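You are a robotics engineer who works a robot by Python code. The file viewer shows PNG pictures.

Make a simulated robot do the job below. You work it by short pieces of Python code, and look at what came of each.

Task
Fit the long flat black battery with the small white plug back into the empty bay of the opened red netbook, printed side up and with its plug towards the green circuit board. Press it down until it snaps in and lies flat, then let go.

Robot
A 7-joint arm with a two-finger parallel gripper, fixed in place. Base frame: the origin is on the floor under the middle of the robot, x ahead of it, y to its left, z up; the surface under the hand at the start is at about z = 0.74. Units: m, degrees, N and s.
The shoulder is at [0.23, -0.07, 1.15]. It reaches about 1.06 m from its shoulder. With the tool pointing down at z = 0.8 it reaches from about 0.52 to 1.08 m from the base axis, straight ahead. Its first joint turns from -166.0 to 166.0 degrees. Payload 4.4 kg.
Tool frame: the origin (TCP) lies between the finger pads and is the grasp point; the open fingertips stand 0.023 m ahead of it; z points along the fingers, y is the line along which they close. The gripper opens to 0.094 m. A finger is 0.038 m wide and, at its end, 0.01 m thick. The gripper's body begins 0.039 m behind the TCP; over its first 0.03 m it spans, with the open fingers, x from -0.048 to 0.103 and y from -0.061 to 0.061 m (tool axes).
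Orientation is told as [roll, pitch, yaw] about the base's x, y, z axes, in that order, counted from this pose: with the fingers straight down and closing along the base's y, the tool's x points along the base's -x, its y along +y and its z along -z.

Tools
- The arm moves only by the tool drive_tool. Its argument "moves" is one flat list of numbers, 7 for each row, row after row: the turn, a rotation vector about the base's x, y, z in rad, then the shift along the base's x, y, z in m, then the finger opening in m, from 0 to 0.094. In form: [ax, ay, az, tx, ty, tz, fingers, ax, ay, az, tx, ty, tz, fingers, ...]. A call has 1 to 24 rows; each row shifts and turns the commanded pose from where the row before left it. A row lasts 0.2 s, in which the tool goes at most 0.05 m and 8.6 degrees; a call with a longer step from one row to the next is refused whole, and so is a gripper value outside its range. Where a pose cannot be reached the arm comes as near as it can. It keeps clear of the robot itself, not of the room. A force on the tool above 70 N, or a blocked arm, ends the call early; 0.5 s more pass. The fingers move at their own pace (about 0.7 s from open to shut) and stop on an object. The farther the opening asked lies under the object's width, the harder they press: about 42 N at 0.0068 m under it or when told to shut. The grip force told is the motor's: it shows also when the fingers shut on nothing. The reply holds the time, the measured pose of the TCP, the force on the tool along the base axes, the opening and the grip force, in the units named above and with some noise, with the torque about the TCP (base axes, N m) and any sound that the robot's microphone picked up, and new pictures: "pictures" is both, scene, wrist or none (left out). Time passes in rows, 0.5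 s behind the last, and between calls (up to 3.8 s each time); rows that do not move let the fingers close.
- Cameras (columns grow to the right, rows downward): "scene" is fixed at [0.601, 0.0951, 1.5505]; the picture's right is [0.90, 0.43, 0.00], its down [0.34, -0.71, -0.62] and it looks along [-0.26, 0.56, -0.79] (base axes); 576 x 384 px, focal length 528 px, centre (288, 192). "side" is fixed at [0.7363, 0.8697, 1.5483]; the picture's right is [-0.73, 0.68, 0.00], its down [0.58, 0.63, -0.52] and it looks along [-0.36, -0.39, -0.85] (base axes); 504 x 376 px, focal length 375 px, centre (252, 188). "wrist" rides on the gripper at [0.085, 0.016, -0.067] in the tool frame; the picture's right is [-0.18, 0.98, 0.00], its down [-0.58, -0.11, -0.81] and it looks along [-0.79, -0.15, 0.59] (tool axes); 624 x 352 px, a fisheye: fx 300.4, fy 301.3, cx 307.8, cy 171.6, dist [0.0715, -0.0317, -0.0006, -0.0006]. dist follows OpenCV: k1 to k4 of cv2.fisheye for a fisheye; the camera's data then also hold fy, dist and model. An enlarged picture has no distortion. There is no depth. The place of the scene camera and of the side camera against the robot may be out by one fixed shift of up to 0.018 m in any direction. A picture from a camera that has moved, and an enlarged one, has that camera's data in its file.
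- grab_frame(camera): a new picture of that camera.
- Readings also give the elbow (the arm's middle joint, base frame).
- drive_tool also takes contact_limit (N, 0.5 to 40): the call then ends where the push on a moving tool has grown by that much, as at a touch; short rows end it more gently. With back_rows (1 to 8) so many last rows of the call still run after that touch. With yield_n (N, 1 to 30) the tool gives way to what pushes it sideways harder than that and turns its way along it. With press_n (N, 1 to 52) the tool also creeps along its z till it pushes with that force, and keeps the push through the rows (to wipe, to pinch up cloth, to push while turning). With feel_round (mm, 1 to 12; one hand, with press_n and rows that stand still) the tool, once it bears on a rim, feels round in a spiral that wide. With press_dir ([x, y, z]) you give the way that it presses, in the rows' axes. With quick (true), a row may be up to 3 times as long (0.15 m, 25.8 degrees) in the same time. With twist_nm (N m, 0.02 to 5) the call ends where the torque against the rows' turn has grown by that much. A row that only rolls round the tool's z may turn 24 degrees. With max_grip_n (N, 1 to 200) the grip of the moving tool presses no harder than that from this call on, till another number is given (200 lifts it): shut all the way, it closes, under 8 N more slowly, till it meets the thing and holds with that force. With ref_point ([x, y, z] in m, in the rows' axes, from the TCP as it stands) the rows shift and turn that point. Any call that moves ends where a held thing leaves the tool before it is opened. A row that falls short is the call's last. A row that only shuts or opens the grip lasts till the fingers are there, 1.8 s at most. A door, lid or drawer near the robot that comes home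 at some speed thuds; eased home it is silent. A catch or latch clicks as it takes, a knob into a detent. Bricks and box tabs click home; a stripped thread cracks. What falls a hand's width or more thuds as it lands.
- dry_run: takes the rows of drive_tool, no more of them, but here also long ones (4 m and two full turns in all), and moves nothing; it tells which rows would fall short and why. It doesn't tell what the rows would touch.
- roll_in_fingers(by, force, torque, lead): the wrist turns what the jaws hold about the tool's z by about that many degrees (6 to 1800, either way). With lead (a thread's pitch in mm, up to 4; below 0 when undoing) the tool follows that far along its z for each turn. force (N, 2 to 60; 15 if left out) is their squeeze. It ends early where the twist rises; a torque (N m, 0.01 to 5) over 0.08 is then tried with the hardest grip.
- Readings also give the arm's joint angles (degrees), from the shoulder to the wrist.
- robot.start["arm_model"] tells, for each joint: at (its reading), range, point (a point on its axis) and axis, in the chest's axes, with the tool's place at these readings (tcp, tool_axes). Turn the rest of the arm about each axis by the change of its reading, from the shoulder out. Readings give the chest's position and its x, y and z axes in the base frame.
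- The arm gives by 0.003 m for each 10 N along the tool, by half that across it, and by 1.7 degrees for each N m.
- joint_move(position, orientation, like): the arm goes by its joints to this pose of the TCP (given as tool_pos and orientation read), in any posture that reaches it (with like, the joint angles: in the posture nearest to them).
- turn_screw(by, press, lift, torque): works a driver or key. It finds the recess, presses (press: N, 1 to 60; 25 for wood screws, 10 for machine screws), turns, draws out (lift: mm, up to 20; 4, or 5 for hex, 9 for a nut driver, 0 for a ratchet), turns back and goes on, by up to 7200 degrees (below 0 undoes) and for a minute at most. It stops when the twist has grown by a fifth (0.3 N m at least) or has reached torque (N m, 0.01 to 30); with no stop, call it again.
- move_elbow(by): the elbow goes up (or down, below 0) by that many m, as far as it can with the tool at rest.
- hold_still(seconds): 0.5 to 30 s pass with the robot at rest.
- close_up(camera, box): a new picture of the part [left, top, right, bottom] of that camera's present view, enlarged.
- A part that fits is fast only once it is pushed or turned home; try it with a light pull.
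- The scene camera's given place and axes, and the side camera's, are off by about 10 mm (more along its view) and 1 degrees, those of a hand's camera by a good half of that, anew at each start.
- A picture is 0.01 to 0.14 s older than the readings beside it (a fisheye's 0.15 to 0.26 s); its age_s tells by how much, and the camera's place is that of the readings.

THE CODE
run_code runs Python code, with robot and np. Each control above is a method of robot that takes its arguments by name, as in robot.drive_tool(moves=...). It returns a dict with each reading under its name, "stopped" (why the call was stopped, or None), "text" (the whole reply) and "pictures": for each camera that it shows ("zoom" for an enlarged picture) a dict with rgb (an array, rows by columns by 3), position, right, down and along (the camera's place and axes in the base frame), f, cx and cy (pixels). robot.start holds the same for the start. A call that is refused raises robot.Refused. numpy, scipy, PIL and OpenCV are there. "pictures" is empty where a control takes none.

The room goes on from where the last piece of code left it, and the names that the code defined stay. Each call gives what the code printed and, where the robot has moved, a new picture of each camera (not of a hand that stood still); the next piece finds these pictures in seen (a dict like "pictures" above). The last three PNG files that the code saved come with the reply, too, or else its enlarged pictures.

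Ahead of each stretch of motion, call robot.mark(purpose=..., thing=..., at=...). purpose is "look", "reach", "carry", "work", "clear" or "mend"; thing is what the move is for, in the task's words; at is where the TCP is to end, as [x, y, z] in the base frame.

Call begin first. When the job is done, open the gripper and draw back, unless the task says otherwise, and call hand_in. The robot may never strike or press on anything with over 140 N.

Request:
begin()

```text
The code runs in /workdir/runs/start0.
t: 0.0
tool_pos: [0.1818, 0.435, 1.0472]
orientation: [0.1, 0.2, 0.0]
wrist_force: [0.0, 0.7, 0.2]
ft_torque: [0.0, -0.01, 0.01]
grip_width: 0.0943
grasp_force: 0.0
joint angles: [-80.5, 27.6, 18.3, 120.5, -15.1, 33.9, 109.5]
elbow: [0.26, 0.1825, 1.5446]
chest position: [0.2314, 0.0017, 1.1496]
chest axes: [[1.0, 0.0, -0.0008], [0.0, 1.0, -0.0006], [0.0008, 0.0006, 1.0]]
at 0 s; pictures: scene, wrist, side
```

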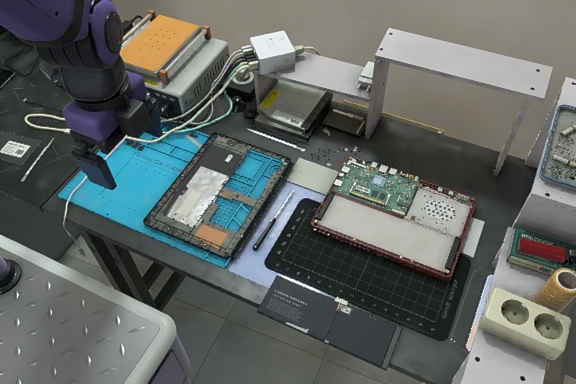

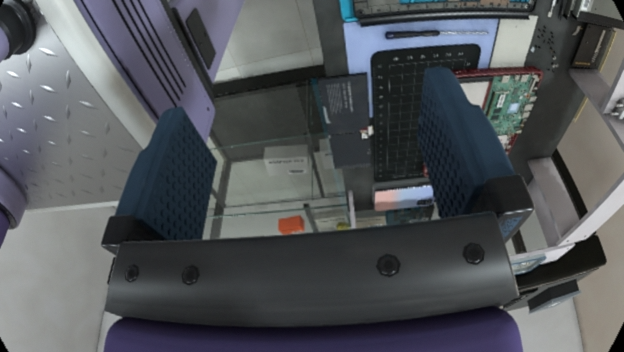

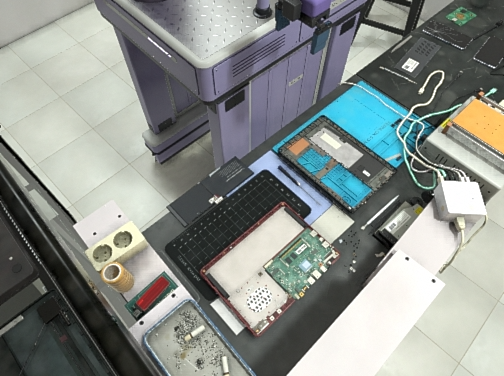

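```python
print(robot.start.keys())
print(robot.start['text'])
for k,v in robot.start['pictures'].items():
    print(k,{a:b for a,b in v.items() if a!='rgb'})
print(robot.start['arm_model'])
a=robot.close_up(camera='scene',box=[240,250,420,380])
b=robot.close_up(camera='scene',box=[295,140,495,290])
c=robot.close_up(camera='side',box=[155,140,275,235])
print({k:v for k,v in a['pictures']['zoom'].items() if k!='rgb'}, a['pictures']['zoom']['rgb'].shape)
```

```text
dict_keys(['stopped', 'text', 't', 'tool_pos', 'orientation', 'wrist_force', 'ft_torque', 'grip_width', 'grasp_force', 'joint angles', 'elbow', 'chest position', 'chest axes', 'pictures', 'arm_model'])
t: 0.0
tool_pos: [0.1818, 0.435, 1.0472]
orientation: [0.1, 0.2, 0.0]
wrist_force: [0.0, 0.7, 0.2]
ft_torque: [0.0, -0.01, 0.01]
grip_width: 0.0943
grasp_force: 0.0
joint angles: [-80.5, 27.6, 18.3, 120.5, -15.1, 33.9, 109.5]
elbow: [0.26, 0.1825, 1.5446]
chest position: [0.2314, 0.0017, 1.1496]
chest axes: [[1.0, 0.0, -0.0008], [0.0, 1.0, -0.0006], [0.0008, 0.0006, 1.0]]
scene {'position': array([0.601 , 0.0951, 1.5505]), 'right': array([0.9039, 0.4277, 0.    ]), 'down': array([ 0.3362, -0.7105, -0.6182]), 'along': array([-0.2644,  0.5588, -0.786 ]), 'f': 527.5, 'cx': 288.0, 'cy': 192.0, 'age_s': 0.123}
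wrist {'position': array([0.0966, 0.449 , 1.1155]), 'right': array([0.1848, 0.9828, 0.001 ]), 'down': array([ 0.5826, -0.1104,  0.8053]), 'along': array([ 0.7914, -0.1482, -0.593 ]), 'f': 300.4, 'cx': 307.8, 'cy': 171.6, 'fy': 301.3, 'dist': array([ 0.0715, -0.0317, -0.0006, -0.0006]), 'model': 'fisheye', 'age_s': 0.236}
side {'position': array([0.7363, 0.8697, 1.5483]), 'right': array([-0.735 ,  0.6781,  0.    ]), 'down': array([ 0.5774,  0.6259, -0.5242]), 'along': array([-0.3555, -0.3853, -0.8516]), 'f': 375.3, 'cx': 252.0, 'cy': 188.0, 'age_s': 0.112}
{'at': [-80.51, 27.58, 18.35, 120.54, -15.13, 33.94, 109.53], 'range': [[-164.0, 164.0], [-84.0, 118.0], [-147.0, 147.0], [2.0, 147.0], [-164.0, 164.0], [-115.0, 115.0], [-172.0, 172.0]], 'point': [[-0.0008, -0.0706, -0.1596], [-0.0009, -0.0707, 0.0004], [0.0097, -0.0069, 0.1245], [0.0272, 0.1789, 0.3956], [0.0017, 0.284, 0.3086], [-0.0506, 0.4325, 0.0755], [-0.0506, 0.4326, 0.0055]], 'axis': [[0.0008, 0.0006, -1.0], [-0.9863, 0.1649, -0.0007], [0.0757, 0.4561, 0.8867], [-0.9823, -0.1187, 0.1449], [-0.186, 0.5279, -0.8287], [-0.9425, -0.3341, -0.0013], [0.0006, 0.0021, -1.0]], 'slides': [False, False, False, False, False, False, False], 'tcp': [-0.0505, 0.4328, -0.1015], 'tool_axes': [[-1.0, 0.0003, -0.0006], [0.0002, 1.0, 0.0021], [0.0006, 0.0021, -1.0]]}
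{'position': array([0.601 , 0.0951, 1.5505]), 'right': array([0.9039, 0.4277, 0.    ]), 'down': array([ 0.3362, -0.7105, -0.6182]), 'along': array([-0.2644,  0.5588, -0.786 ]), 'f': 1558.2, 'cx': 163.9, 'cy': -171.3, 'age_s': 0.123} (384, 576, 3)
at 0 s; pictures: 002_zoom.png, 003_zoom.png, 004_zoom.png
```

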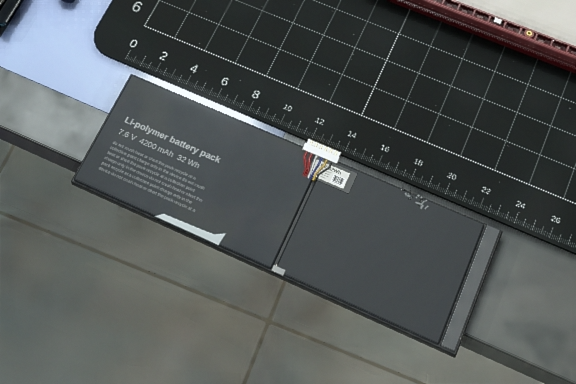

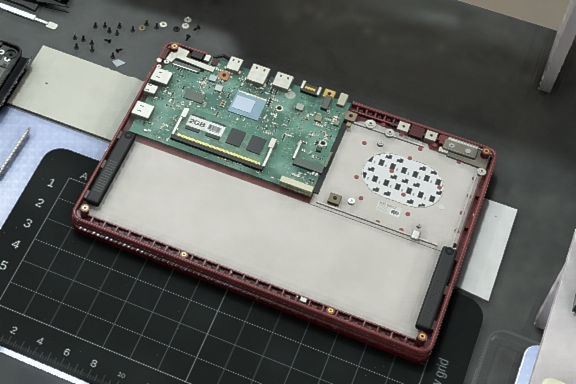

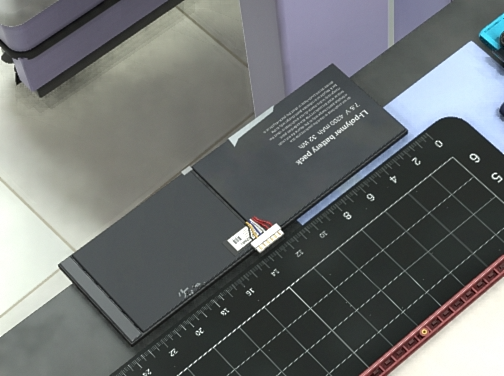

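```python
import cv2
from PIL import Image
from scipy.spatial.transform import Rotation as Rot
np.set_printoptions(precision=4,suppress=True)
def ray(c,u,v):
    if c.get('model')=='fisheye':
        K=np.array([[c['f'],0,c['cx']],[0,c['fy'],c['cy']],[0,0,1]])
        p=cv2.fisheye.undistortPoints(np.array([[[u,v]]],float),K,np.array(c['dist'],float).reshape(4,1))[0,0]
        x,y=p
    else:
        x=(u-c['cx'])/c['f']; y=(v-c['cy'])/c.get('fy',c['f'])
    d=np.array(c['along'])+x*np.array(c['right'])+y*np.array(c['down'])
    return np.array(c['position']),d/np.linalg.norm(d)
def onz(c,u,v,z):
    o,d=ray(c,u,v); return o+d*(z-o[2])/d[2]
def tri(*obs):
    A=np.zeros((3,3));b=np.zeros(3);rs=[ray(*o) for o in obs]
    for o,d in rs:
        M=np.eye(3)-np.outer(d,d);A+=M;b+=M@o
    p=np.linalg.solve(A,b)
    return p,[float(np.linalg.norm(np.cross(p-o,d))) for o,d in rs]
def proj(c,p):
    q=np.array(p)-np.array(c['position'])
    x,y,z=q@c['right'],q@c['down'],q@c['along']
    if c.get('model')=='fisheye':
        r=np.hypot(x,y);th=np.arctan2(r,z);k=c['dist']
        td=th*(1+k[0]*th**2+k[1]*th**4+k[2]*th**6+k[3]*th**8)
        return np.array([c['cx']+c['f']*td*x/r,c['cy']+c['fy']*td*y/r])
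    return np.array([c['cx']+c['f']*x/z,c['cy']+c.get('fy',c['f'])*y/z])
def zoom(cam,box): return robot.close_up(camera=cam,box=box)['pictures']['zoom']
def save(c,name,s=2):
    im=Image.fromarray(c['rgb']); im=im.resize((im.width*s,im.height*s),Image.LANCZOS); im.save(name)
Z1,Z2,Z3=[x['pictures']['zoom'] for x in (a,b,c)]
Z4=zoom('side',[190,190,350,345])
Z5=zoom('scene',[300,185,396,249])
Z6=zoom('scene',[385,220,481,284])
save(Z4,'z4.png');save(Z5,'z5.png');save(Z6,'z6.png')
for (p,q) in [((132,74),(409,131)),((72,181),(333,64)),((455,355),(58,264)),((502,231),(131,344))]:
    print(tri((Z1,*p),(Z3,*q)))
```

```text
(array([0.3863, 0.4879, 0.7662]), [0.010392292643157287, 0.010392292643157386])
(array([0.3857, 0.4149, 0.7645]), [0.009992582826520524, 0.0099925828265205])
(array([0.6051, 0.4127, 0.7639]), [0.01038158467787719, 0.01038158467787683])
(array([0.6059, 0.486 , 0.7662]), [0.010717136518875485, 0.010717136518875642])
at 0 s; pictures: z4.png, z5.png, z6.png
```

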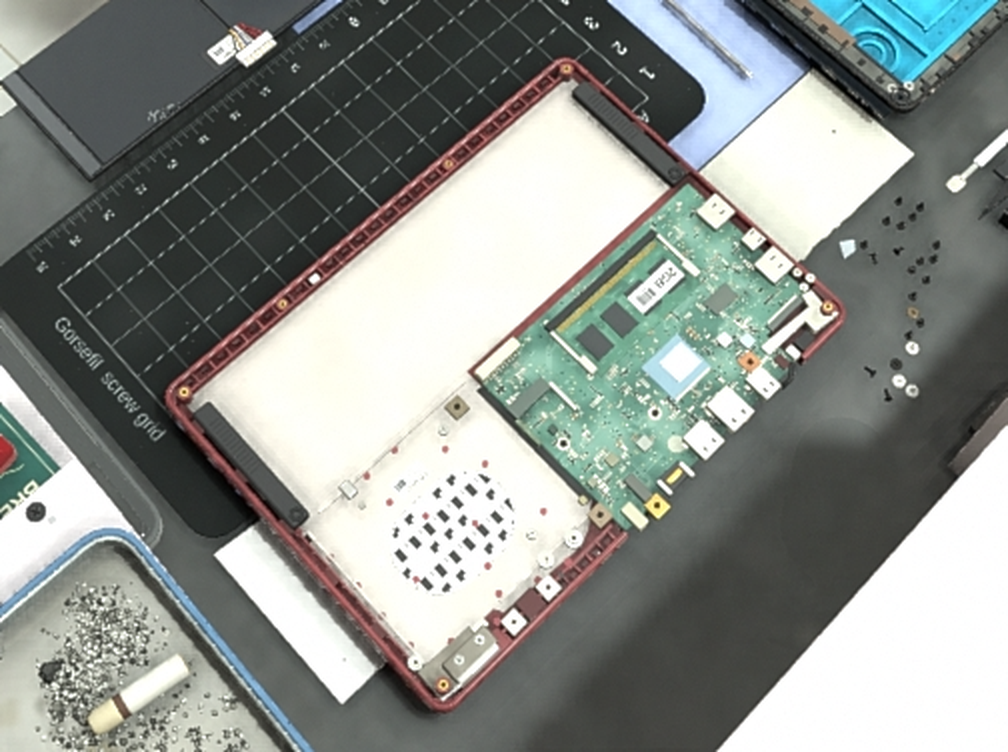

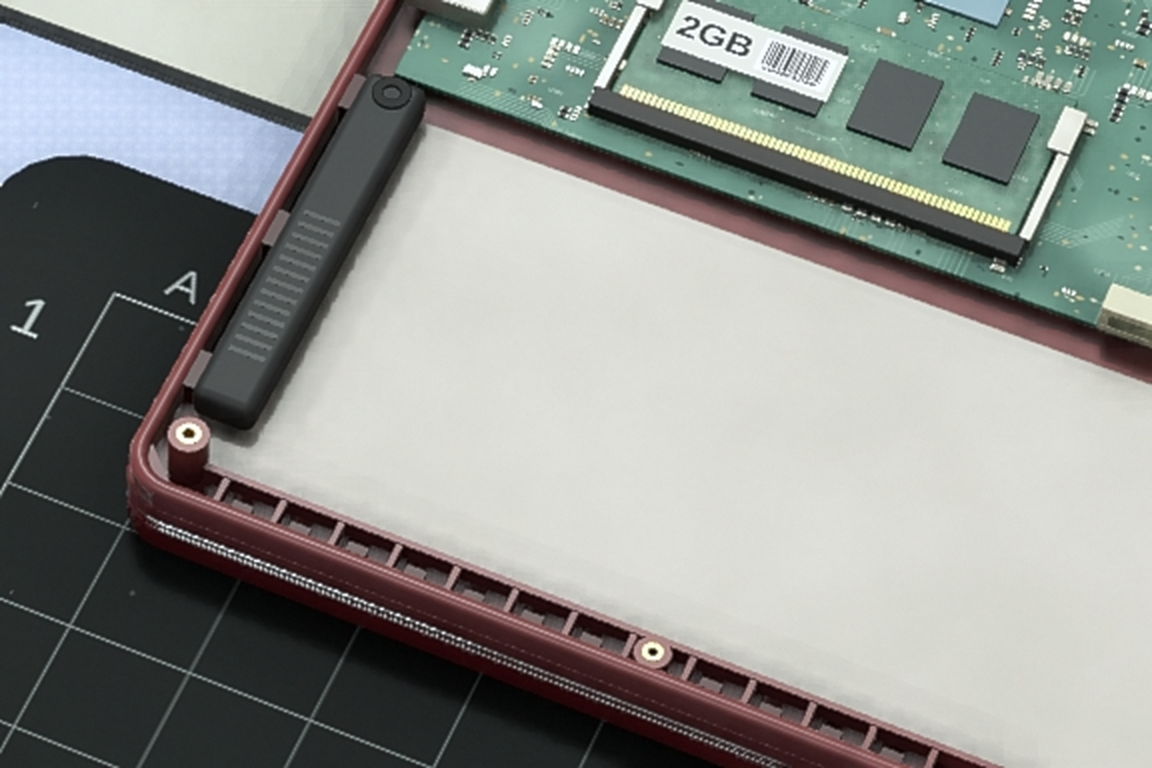

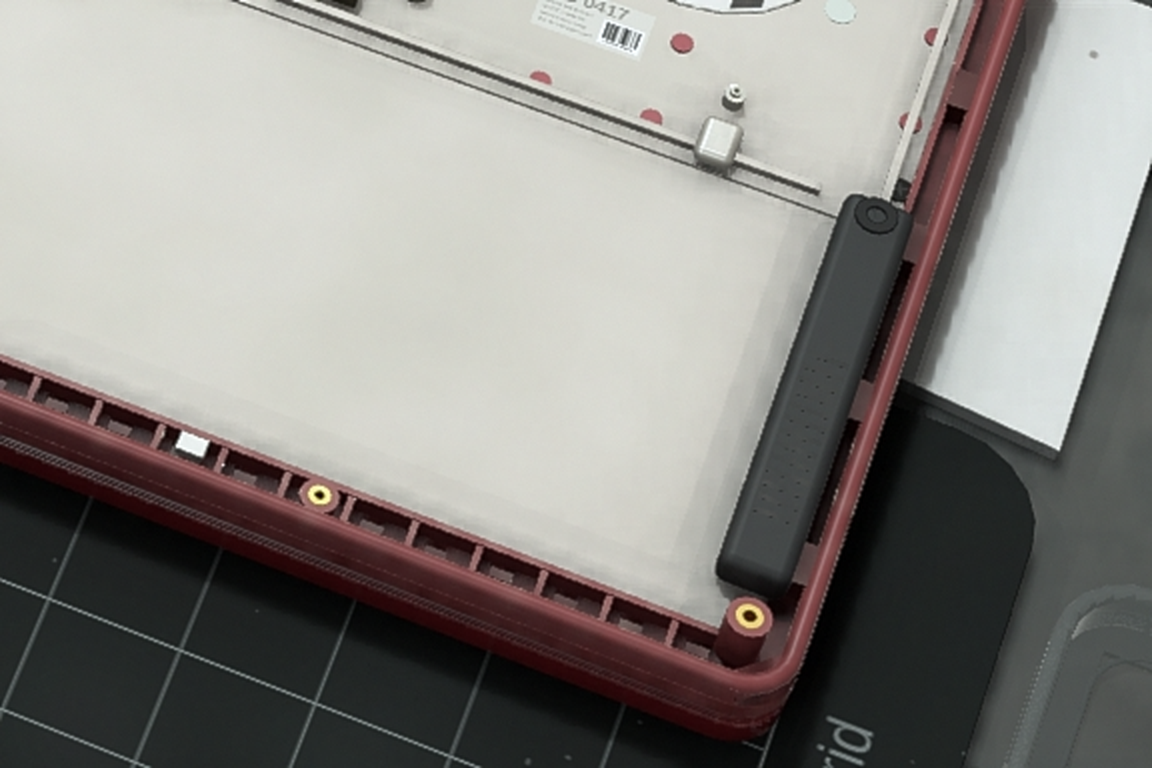

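```python
Z7=zoom('scene',[250,266,346,330])
Z8=zoom('scene',[315,290,411,354+10])
Z9=zoom('side',[195,148,259,212])
save(Z7,'z7.png');save(Z8,'z8.png');save(Z9,'z9.png')
for z in (Z4,Z5,Z6,Z7,Z8,Z9): print(z['f'],z['cx'],z['cy'],z['rgb'].shape)
```

```text
910.4 208.3 -4.9 (376, 504, 3)
3165.1 -72.0 42.0 (384, 576, 3)
3165.1 -582.0 -168.0 (384, 576, 3)
3165.1 228.0 -444.0 (384, 576, 3)
2737.4 -101.2 -508.5 (384, 576, 3)
2204.9 398.9 235.0 (376, 504, 3)
at 0 s; pictures: z7.png, z8.png, z9.png
```

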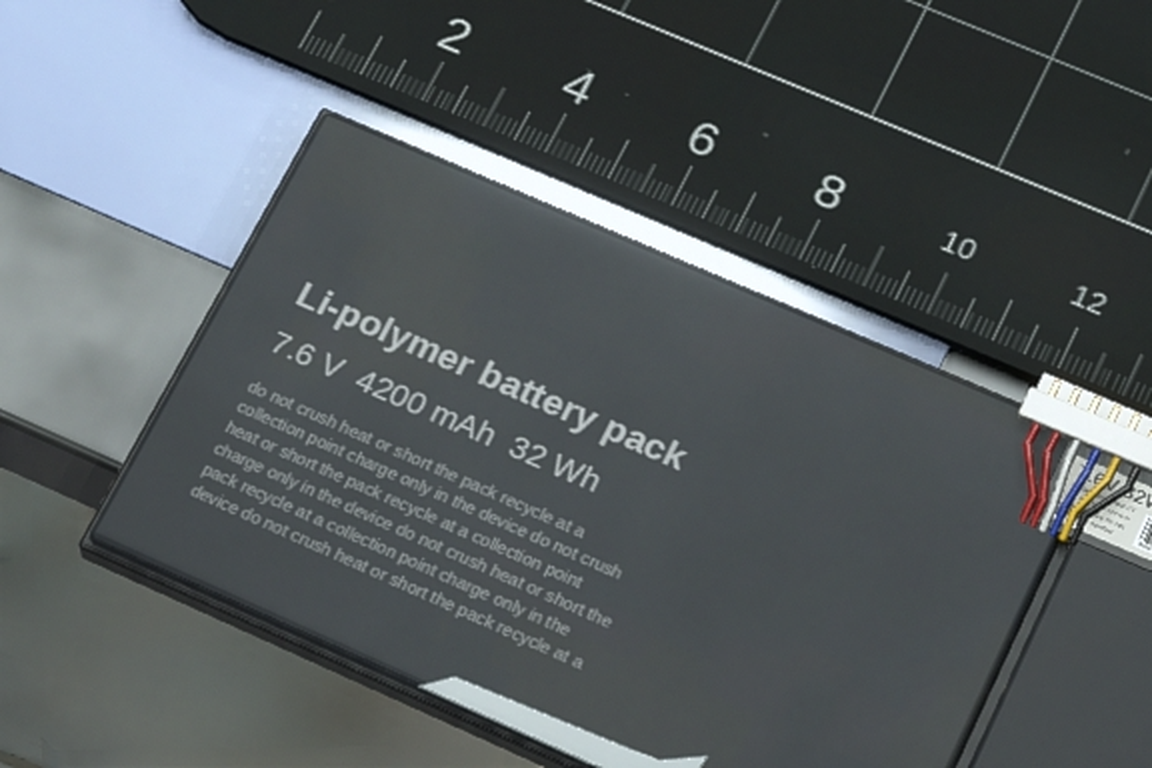

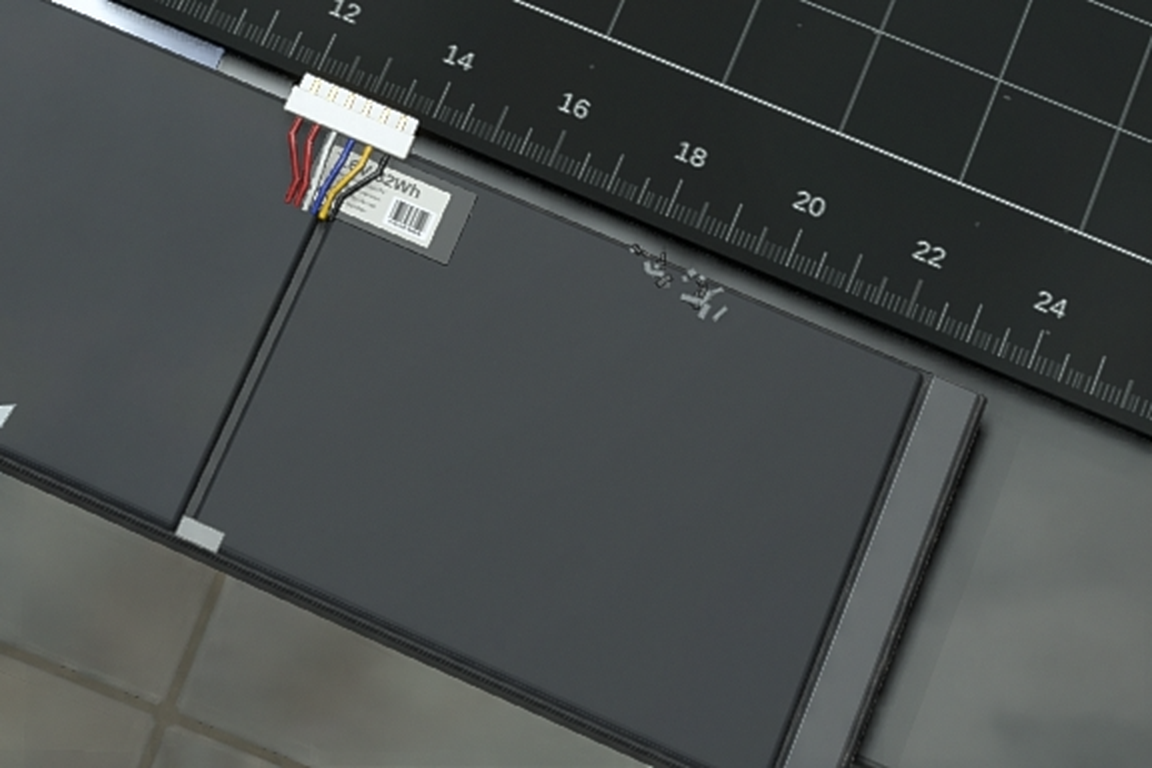

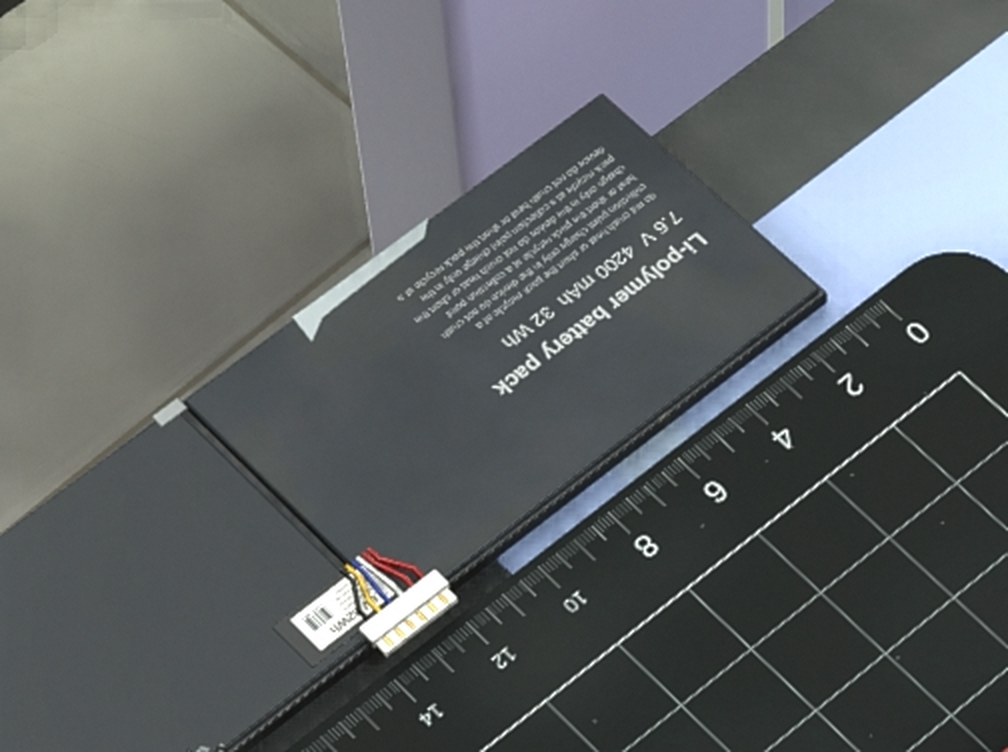

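```python
G1=zoom('scene',[50,80,200,200])
G2=zoom('side',[260,0,350,70])
W0=zoom('wrist',[290,0,590,200])
save(G1,'g1.png');save(G2,'g2.png');save(W0,'w0.png')
for z in (G1,G2,W0): print({k:v for k,v in z.items() if k!='rgb'},z['rgb'].shape)
```

```text
{'position': array([0.601 , 0.0951, 1.5505]), 'right': array([0.9039, 0.4277, 0.    ]), 'down': array([ 0.3362, -0.7105, -0.6182]), 'along': array([-0.2644,  0.5588, -0.786 ]), 'f': 1688.1, 'cx': 809.6, 'cy': 358.4, 'age_s': 0.123} (384, 576, 3)
{'position': array([0.7363, 0.8697, 1.5483]), 'right': array([-0.735 ,  0.6781,  0.    ]), 'down': array([ 0.5774,  0.6259, -0.5242]), 'along': array([-0.3555, -0.3853, -0.8516]), 'f': 2015.9, 'cx': -32.7, 'cy': 1009.8, 'age_s': 0.112} (376, 504, 3)
{'position': array([0.0966, 0.449 , 1.1155]), 'right': array([0.1848, 0.9828, 0.001 ]), 'down': array([ 0.5826, -0.1104,  0.8053]), 'along': array([ 0.7914, -0.1482, -0.593 ]), 'f': 394.1, 'cx': 25.5, 'cy': 467.8, 'age_s': 0.236} (624, 624, 3)
at 0 s; pictures: g1.png, g2.png, w0.png
```

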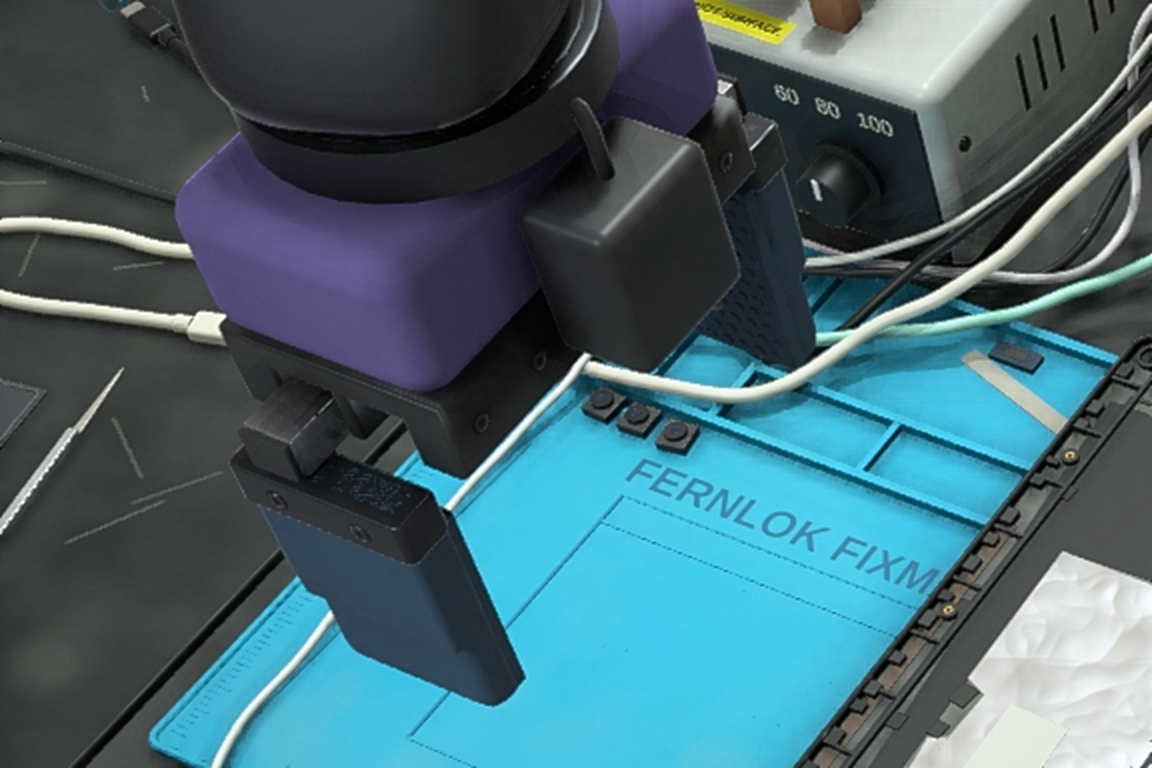

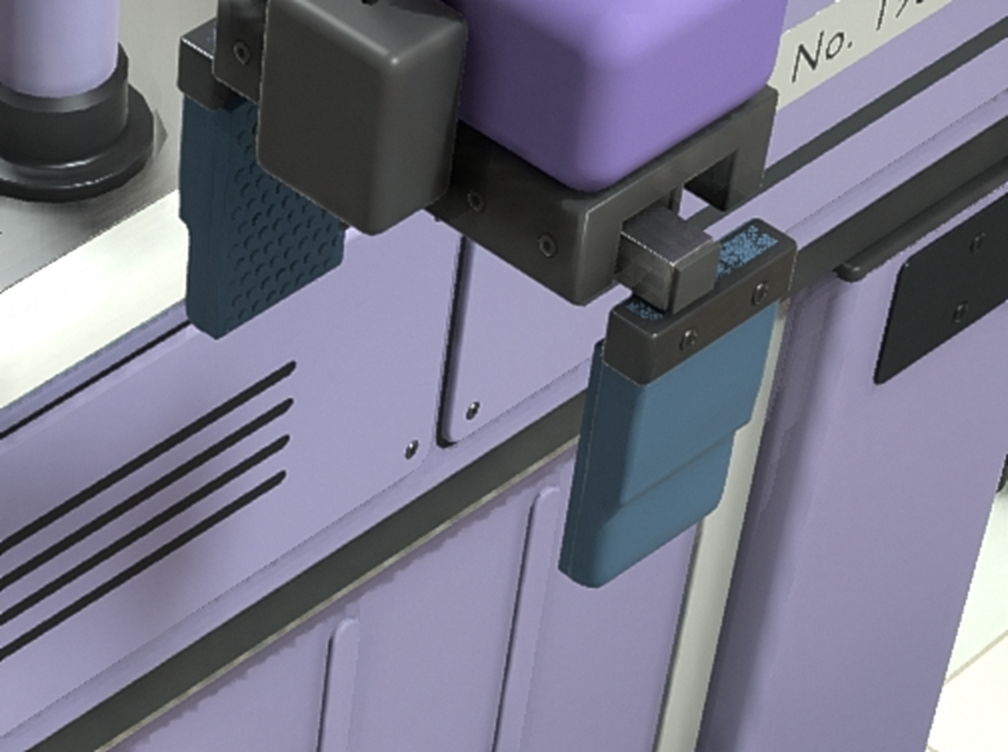

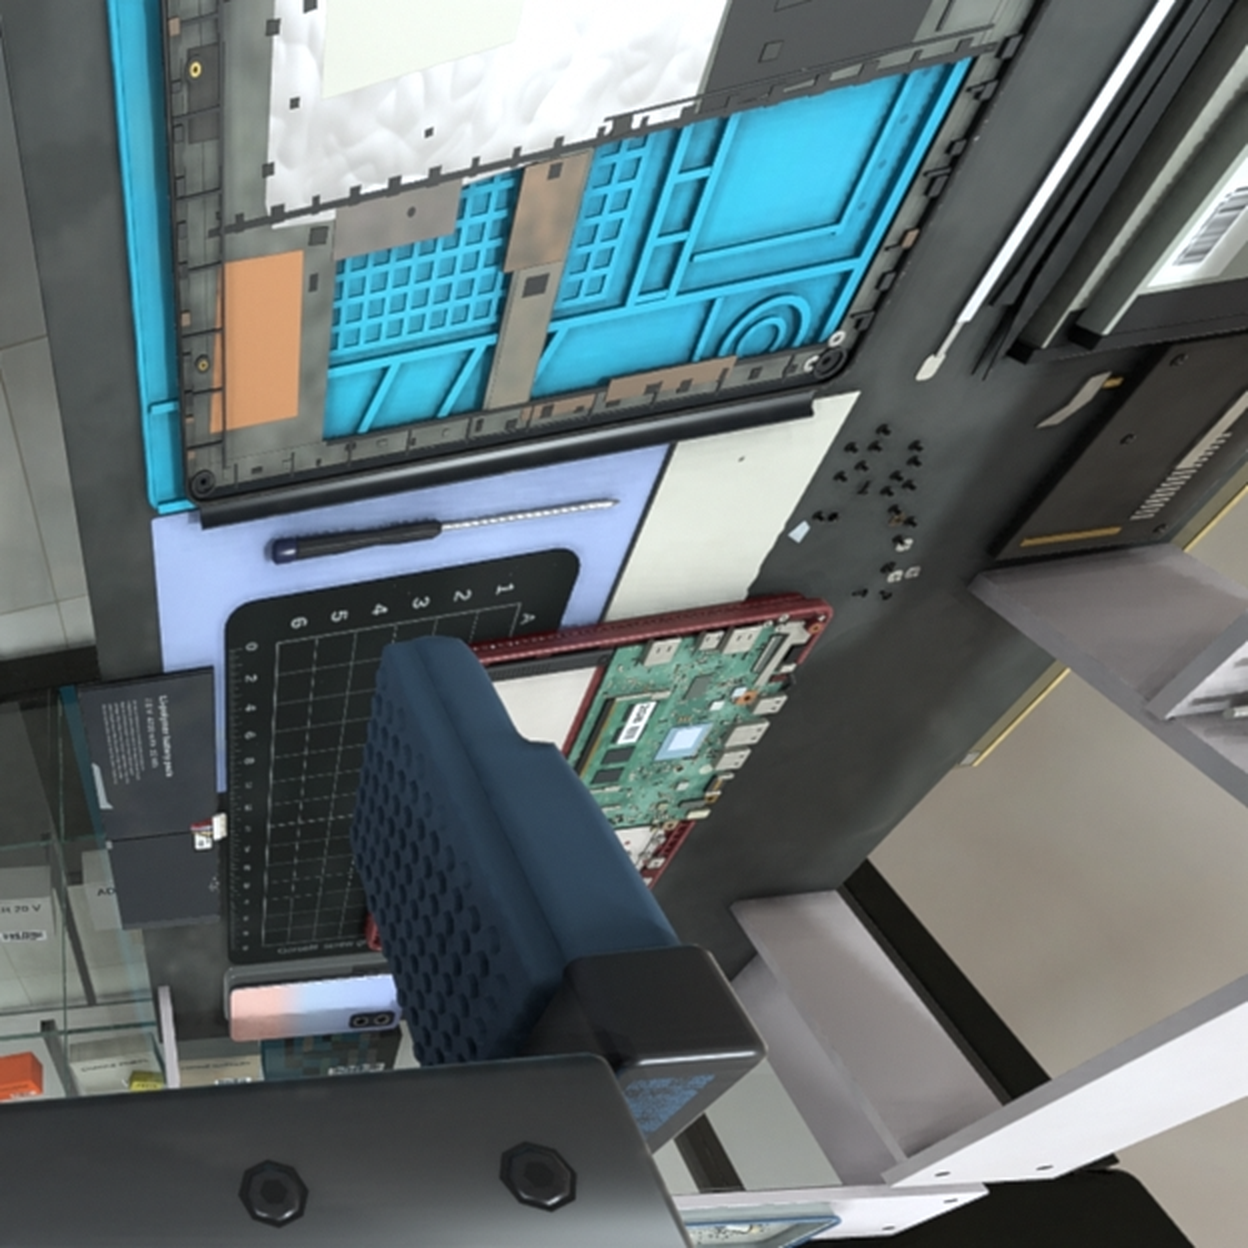

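```python
import time
def mosaic(cam,box,S=6):
    base=robot.start['pictures'][cam]
    H,W=base['rgb'].shape[:2]
    tw,th=W/S,H/S
    l,t,r,b=box
    out=np.zeros((int((b-t)*S),int((r-l)*S),3),np.uint8)
    cm={k:v for k,v in base.items() if k!='rgb'}
    cm['f']=base['f']*S; cm['cx']=(base['cx']-l)*S; cm['cy']=(base['cy']-t)*S
    nx=int(np.ceil((r-l)/(tw-2))); ny=int(np.ceil((b-t)/(th-2)))
    for j in range(ny):
        for i in range(nx):
            x0=min(l+i*(tw-2),W-tw); y0=min(t+j*(th-2),H-th)
            z=zoom(cam,[float(x0),float(y0),float(x0+tw),float(y0+th)])
            s=cm['f']/z['f']
            # pixel centres at +0.5
            M=np.array([[s,0,cm['cx']-0.5-s*(z['cx']-0.5)],[0,s,cm['cy']-0.5-s*(z['cy']-0.5)]])
            w=cv2.warpAffine(z['rgb'],M,out.shape[1::-1],flags=cv2.INTER_CUBIC,borderMode=cv2.BORDER_REPLICATE)
            m=np.zeros(z['rgb'].shape[:2],np.uint8); m[:]=1
            m=cv2.warpAffine(m,M,out.shape[1::-1],flags=cv2.INTER_NEAREST)>0
            out[m]=w[m]
    cm['rgb']=out
    return cm
t0=time.time()
MS=mosaic('scene',[130,120,500,376])
MD=mosaic('side',[150,100,396,340])
print(time.time()-t0)
def rect(c,z,x0,x1,y0,y1,res=0.00025):
    xs=np.arange(x0,x1,res); ys=np.arange(y1,y0,-res)
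    X,Y=np.meshgrid(xs,ys)
    P=np.stack([X,Y,np.full_like(X,z)],-1)-np.array(c['position'])
    x,y,w=P@c['right'],P@c['down'],P@c['along']
    if c.get('model')=='fisheye':
        r=np.hypot(x,y);th=np.arctan2(r,w);k=c['dist']
        td=th*(1+k[0]*th**2+k[1]*th**4+k[2]*th**6+k[3]*th**8)
        u=c['cx']+c['f']*td*x/r; v=c['cy']+c['fy']*td*y/r
    else:
        u=c['cx']+c['f']*x/w; v=c['cy']+c.get('fy',c['f'])*y/w
        u[w<=0]=-10
    u=(u-0.5).astype(np.float32); v=(v-0.5).astype(np.float32)
    return cv2.remap(c['rgb'],u,v,cv2.INTER_CUBIC),u+0.5,v+0.5
RS,uS,vS=rect(MS,0.75,0.25,0.70,0.38,0.80,0.0004)
RD,uD,vD=rect(MD,0.75,0.25,0.70,0.38,0.80,0.0004)
Image.fromarray(RS).save('rs.png');Image.fromarray(RD).save('rd.png')
```

```text
29.5013267993927
at 0 s; pictures: rs.png, rd.png
```

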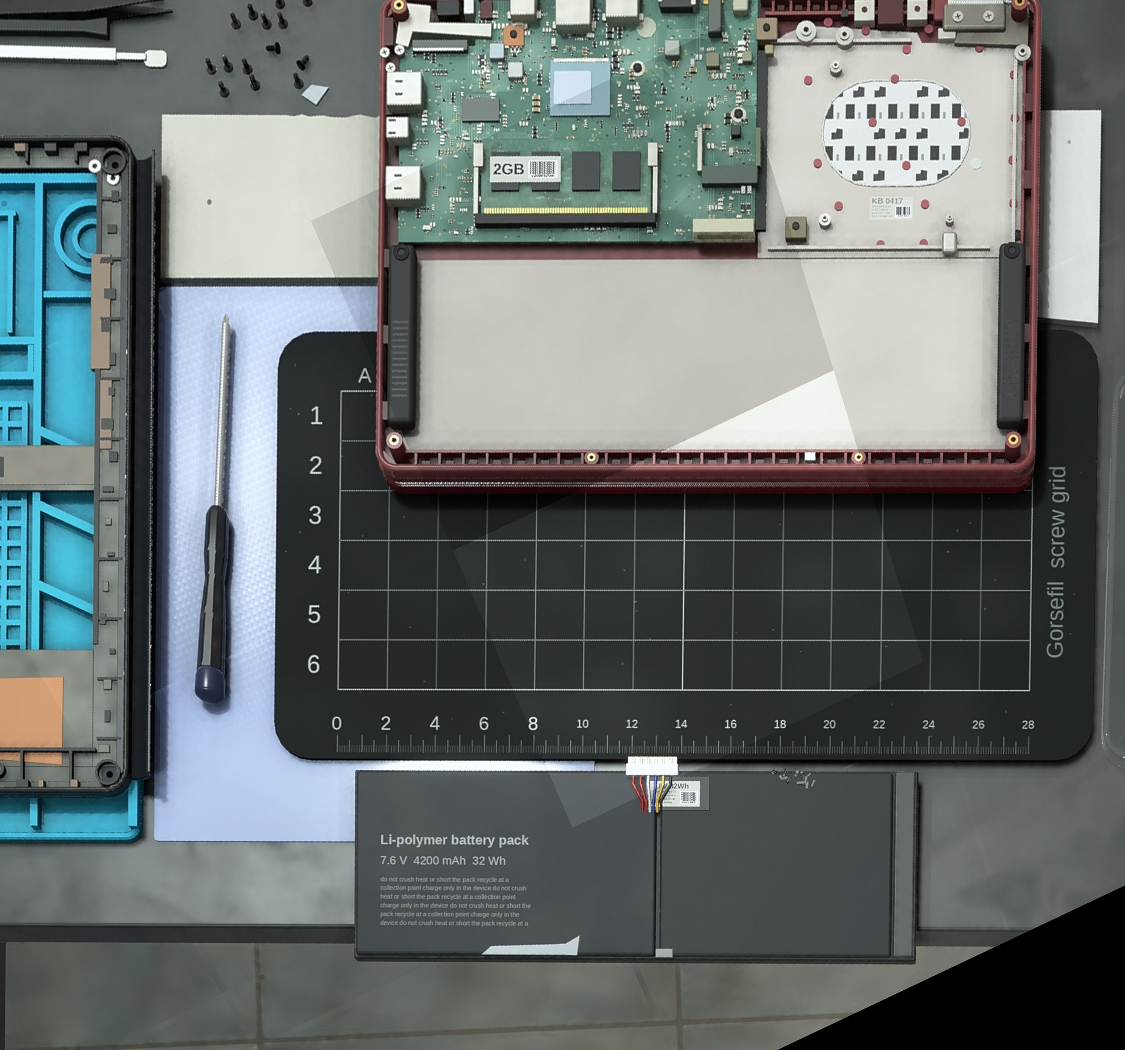

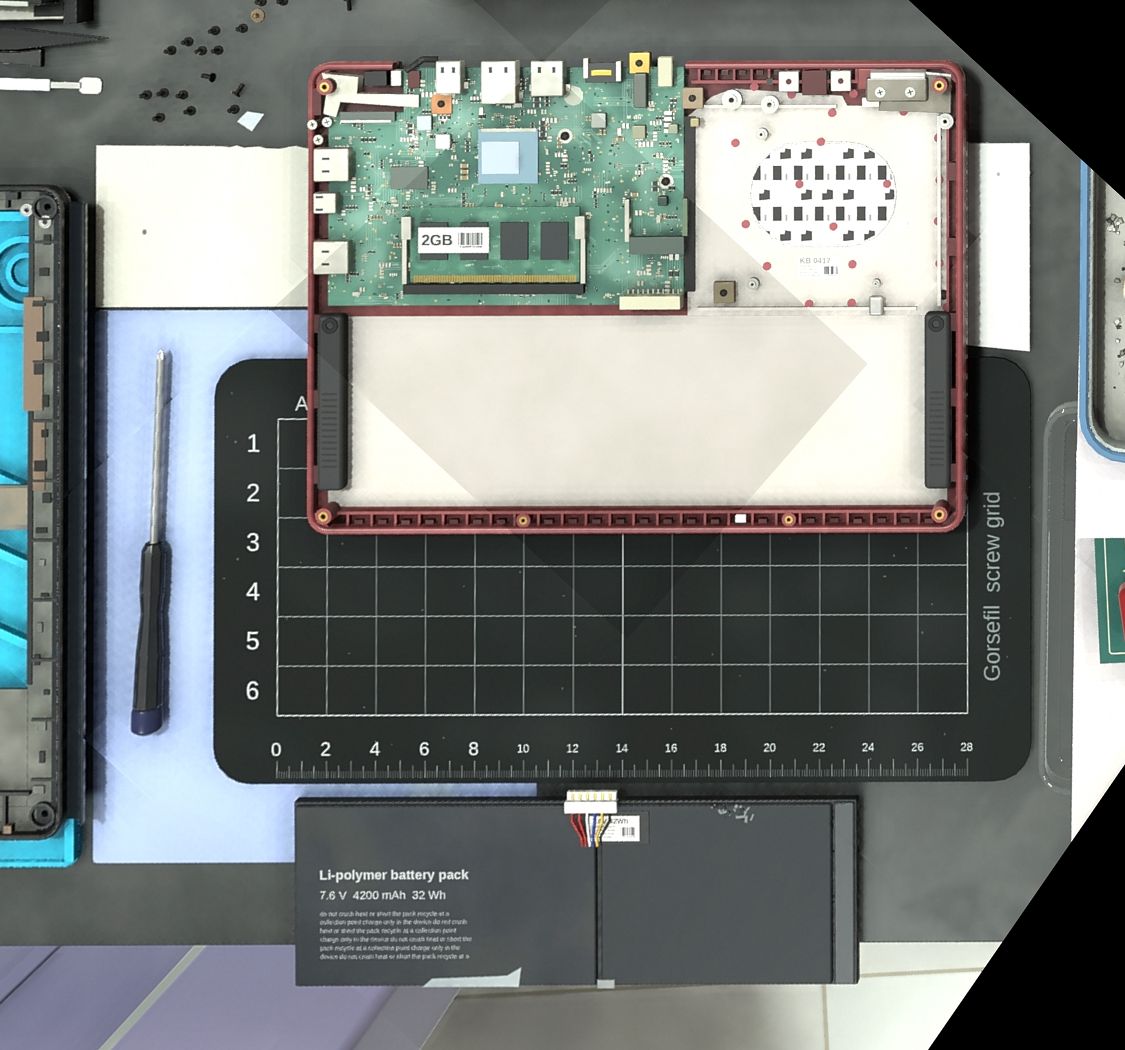

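```python
W1=zoom('wrist',[305,20,425,190])
W2=zoom('wrist',[440,0,600,160])
W3=zoom('wrist',[330,0,470,110])
sift=cv2.SIFT_create(nfeatures=0,contrastThreshold=0.02)
def prep(im):
    g=cv2.cvtColor(im,cv2.COLOR_RGB2GRAY); return cv2.createCLAHE(2.0,(8,8)).apply(g)
def samp(m,p): return float(cv2.getRectSubPix(m,(1,1),(float(p[0]),float(p[1])))[0,0])
def match(c1,c2,z=0.75,reg=(0.2,0.72,0.38,0.86),res=0.0004,maxd=0.05,ratio=0.75):
    A,u1,v1=rect(c1,z,*reg,res);B,u2,v2=rect(c2,z,*reg,res)
    k1,d1=sift.detectAndCompute(prep(A),None);k2,d2=sift.detectAndCompute(prep(B),None)
    out=[]
    if d1 is None or d2 is None: return np.zeros((0,8))
    seen_=set()
    for m,n in cv2.BFMatcher().knnMatch(d1,d2,k=2):
        if m.distance<ratio*n.distance:
            p=np.array(k1[m.queryIdx].pt)-0.25;q=np.array(k2[m.trainIdx].pt)-0.25
            da=abs((k1[m.queryIdx].angle-k2[m.trainIdx].angle+180)%360-180)
            key=(round(p[0]),round(p[1]))
            if np.linalg.norm(p-q)*res<maxd and da<20 and k1[m.queryIdx].size*res<0.006 and key not in seen_:
                seen_.add(key)
                out.append([samp(u1,p),samp(v1,p),samp(u2,q),samp(v2,q),*p,*q])
    return np.array(out).reshape(-1,8)
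mSD=match(MS,MD); print(len(mSD))
mw={}
for n,w in (('W0',W0),('W1',W1),('W2',W2),('W3',W3)):
    mw[n]=(match(MS,w,res=0.0007),match(MD,w,res=0.0007)); print(n,len(mw[n][0]),len(mw[n][1]))
Image.fromarray(rect(W1,0.75,0.25,0.70,0.38,0.80,0.0004)[0]).save('rw1.png')
Image.fromarray(rect(W0,0.75,0.25,0.70,0.38,0.80,0.0004)[0]).save('rw0.png')
```

```text
376
W0 73 60
W1 42 68
W2 70 34
W3 41 69
at 0 s; pictures: rw1.png, rw0.png
```

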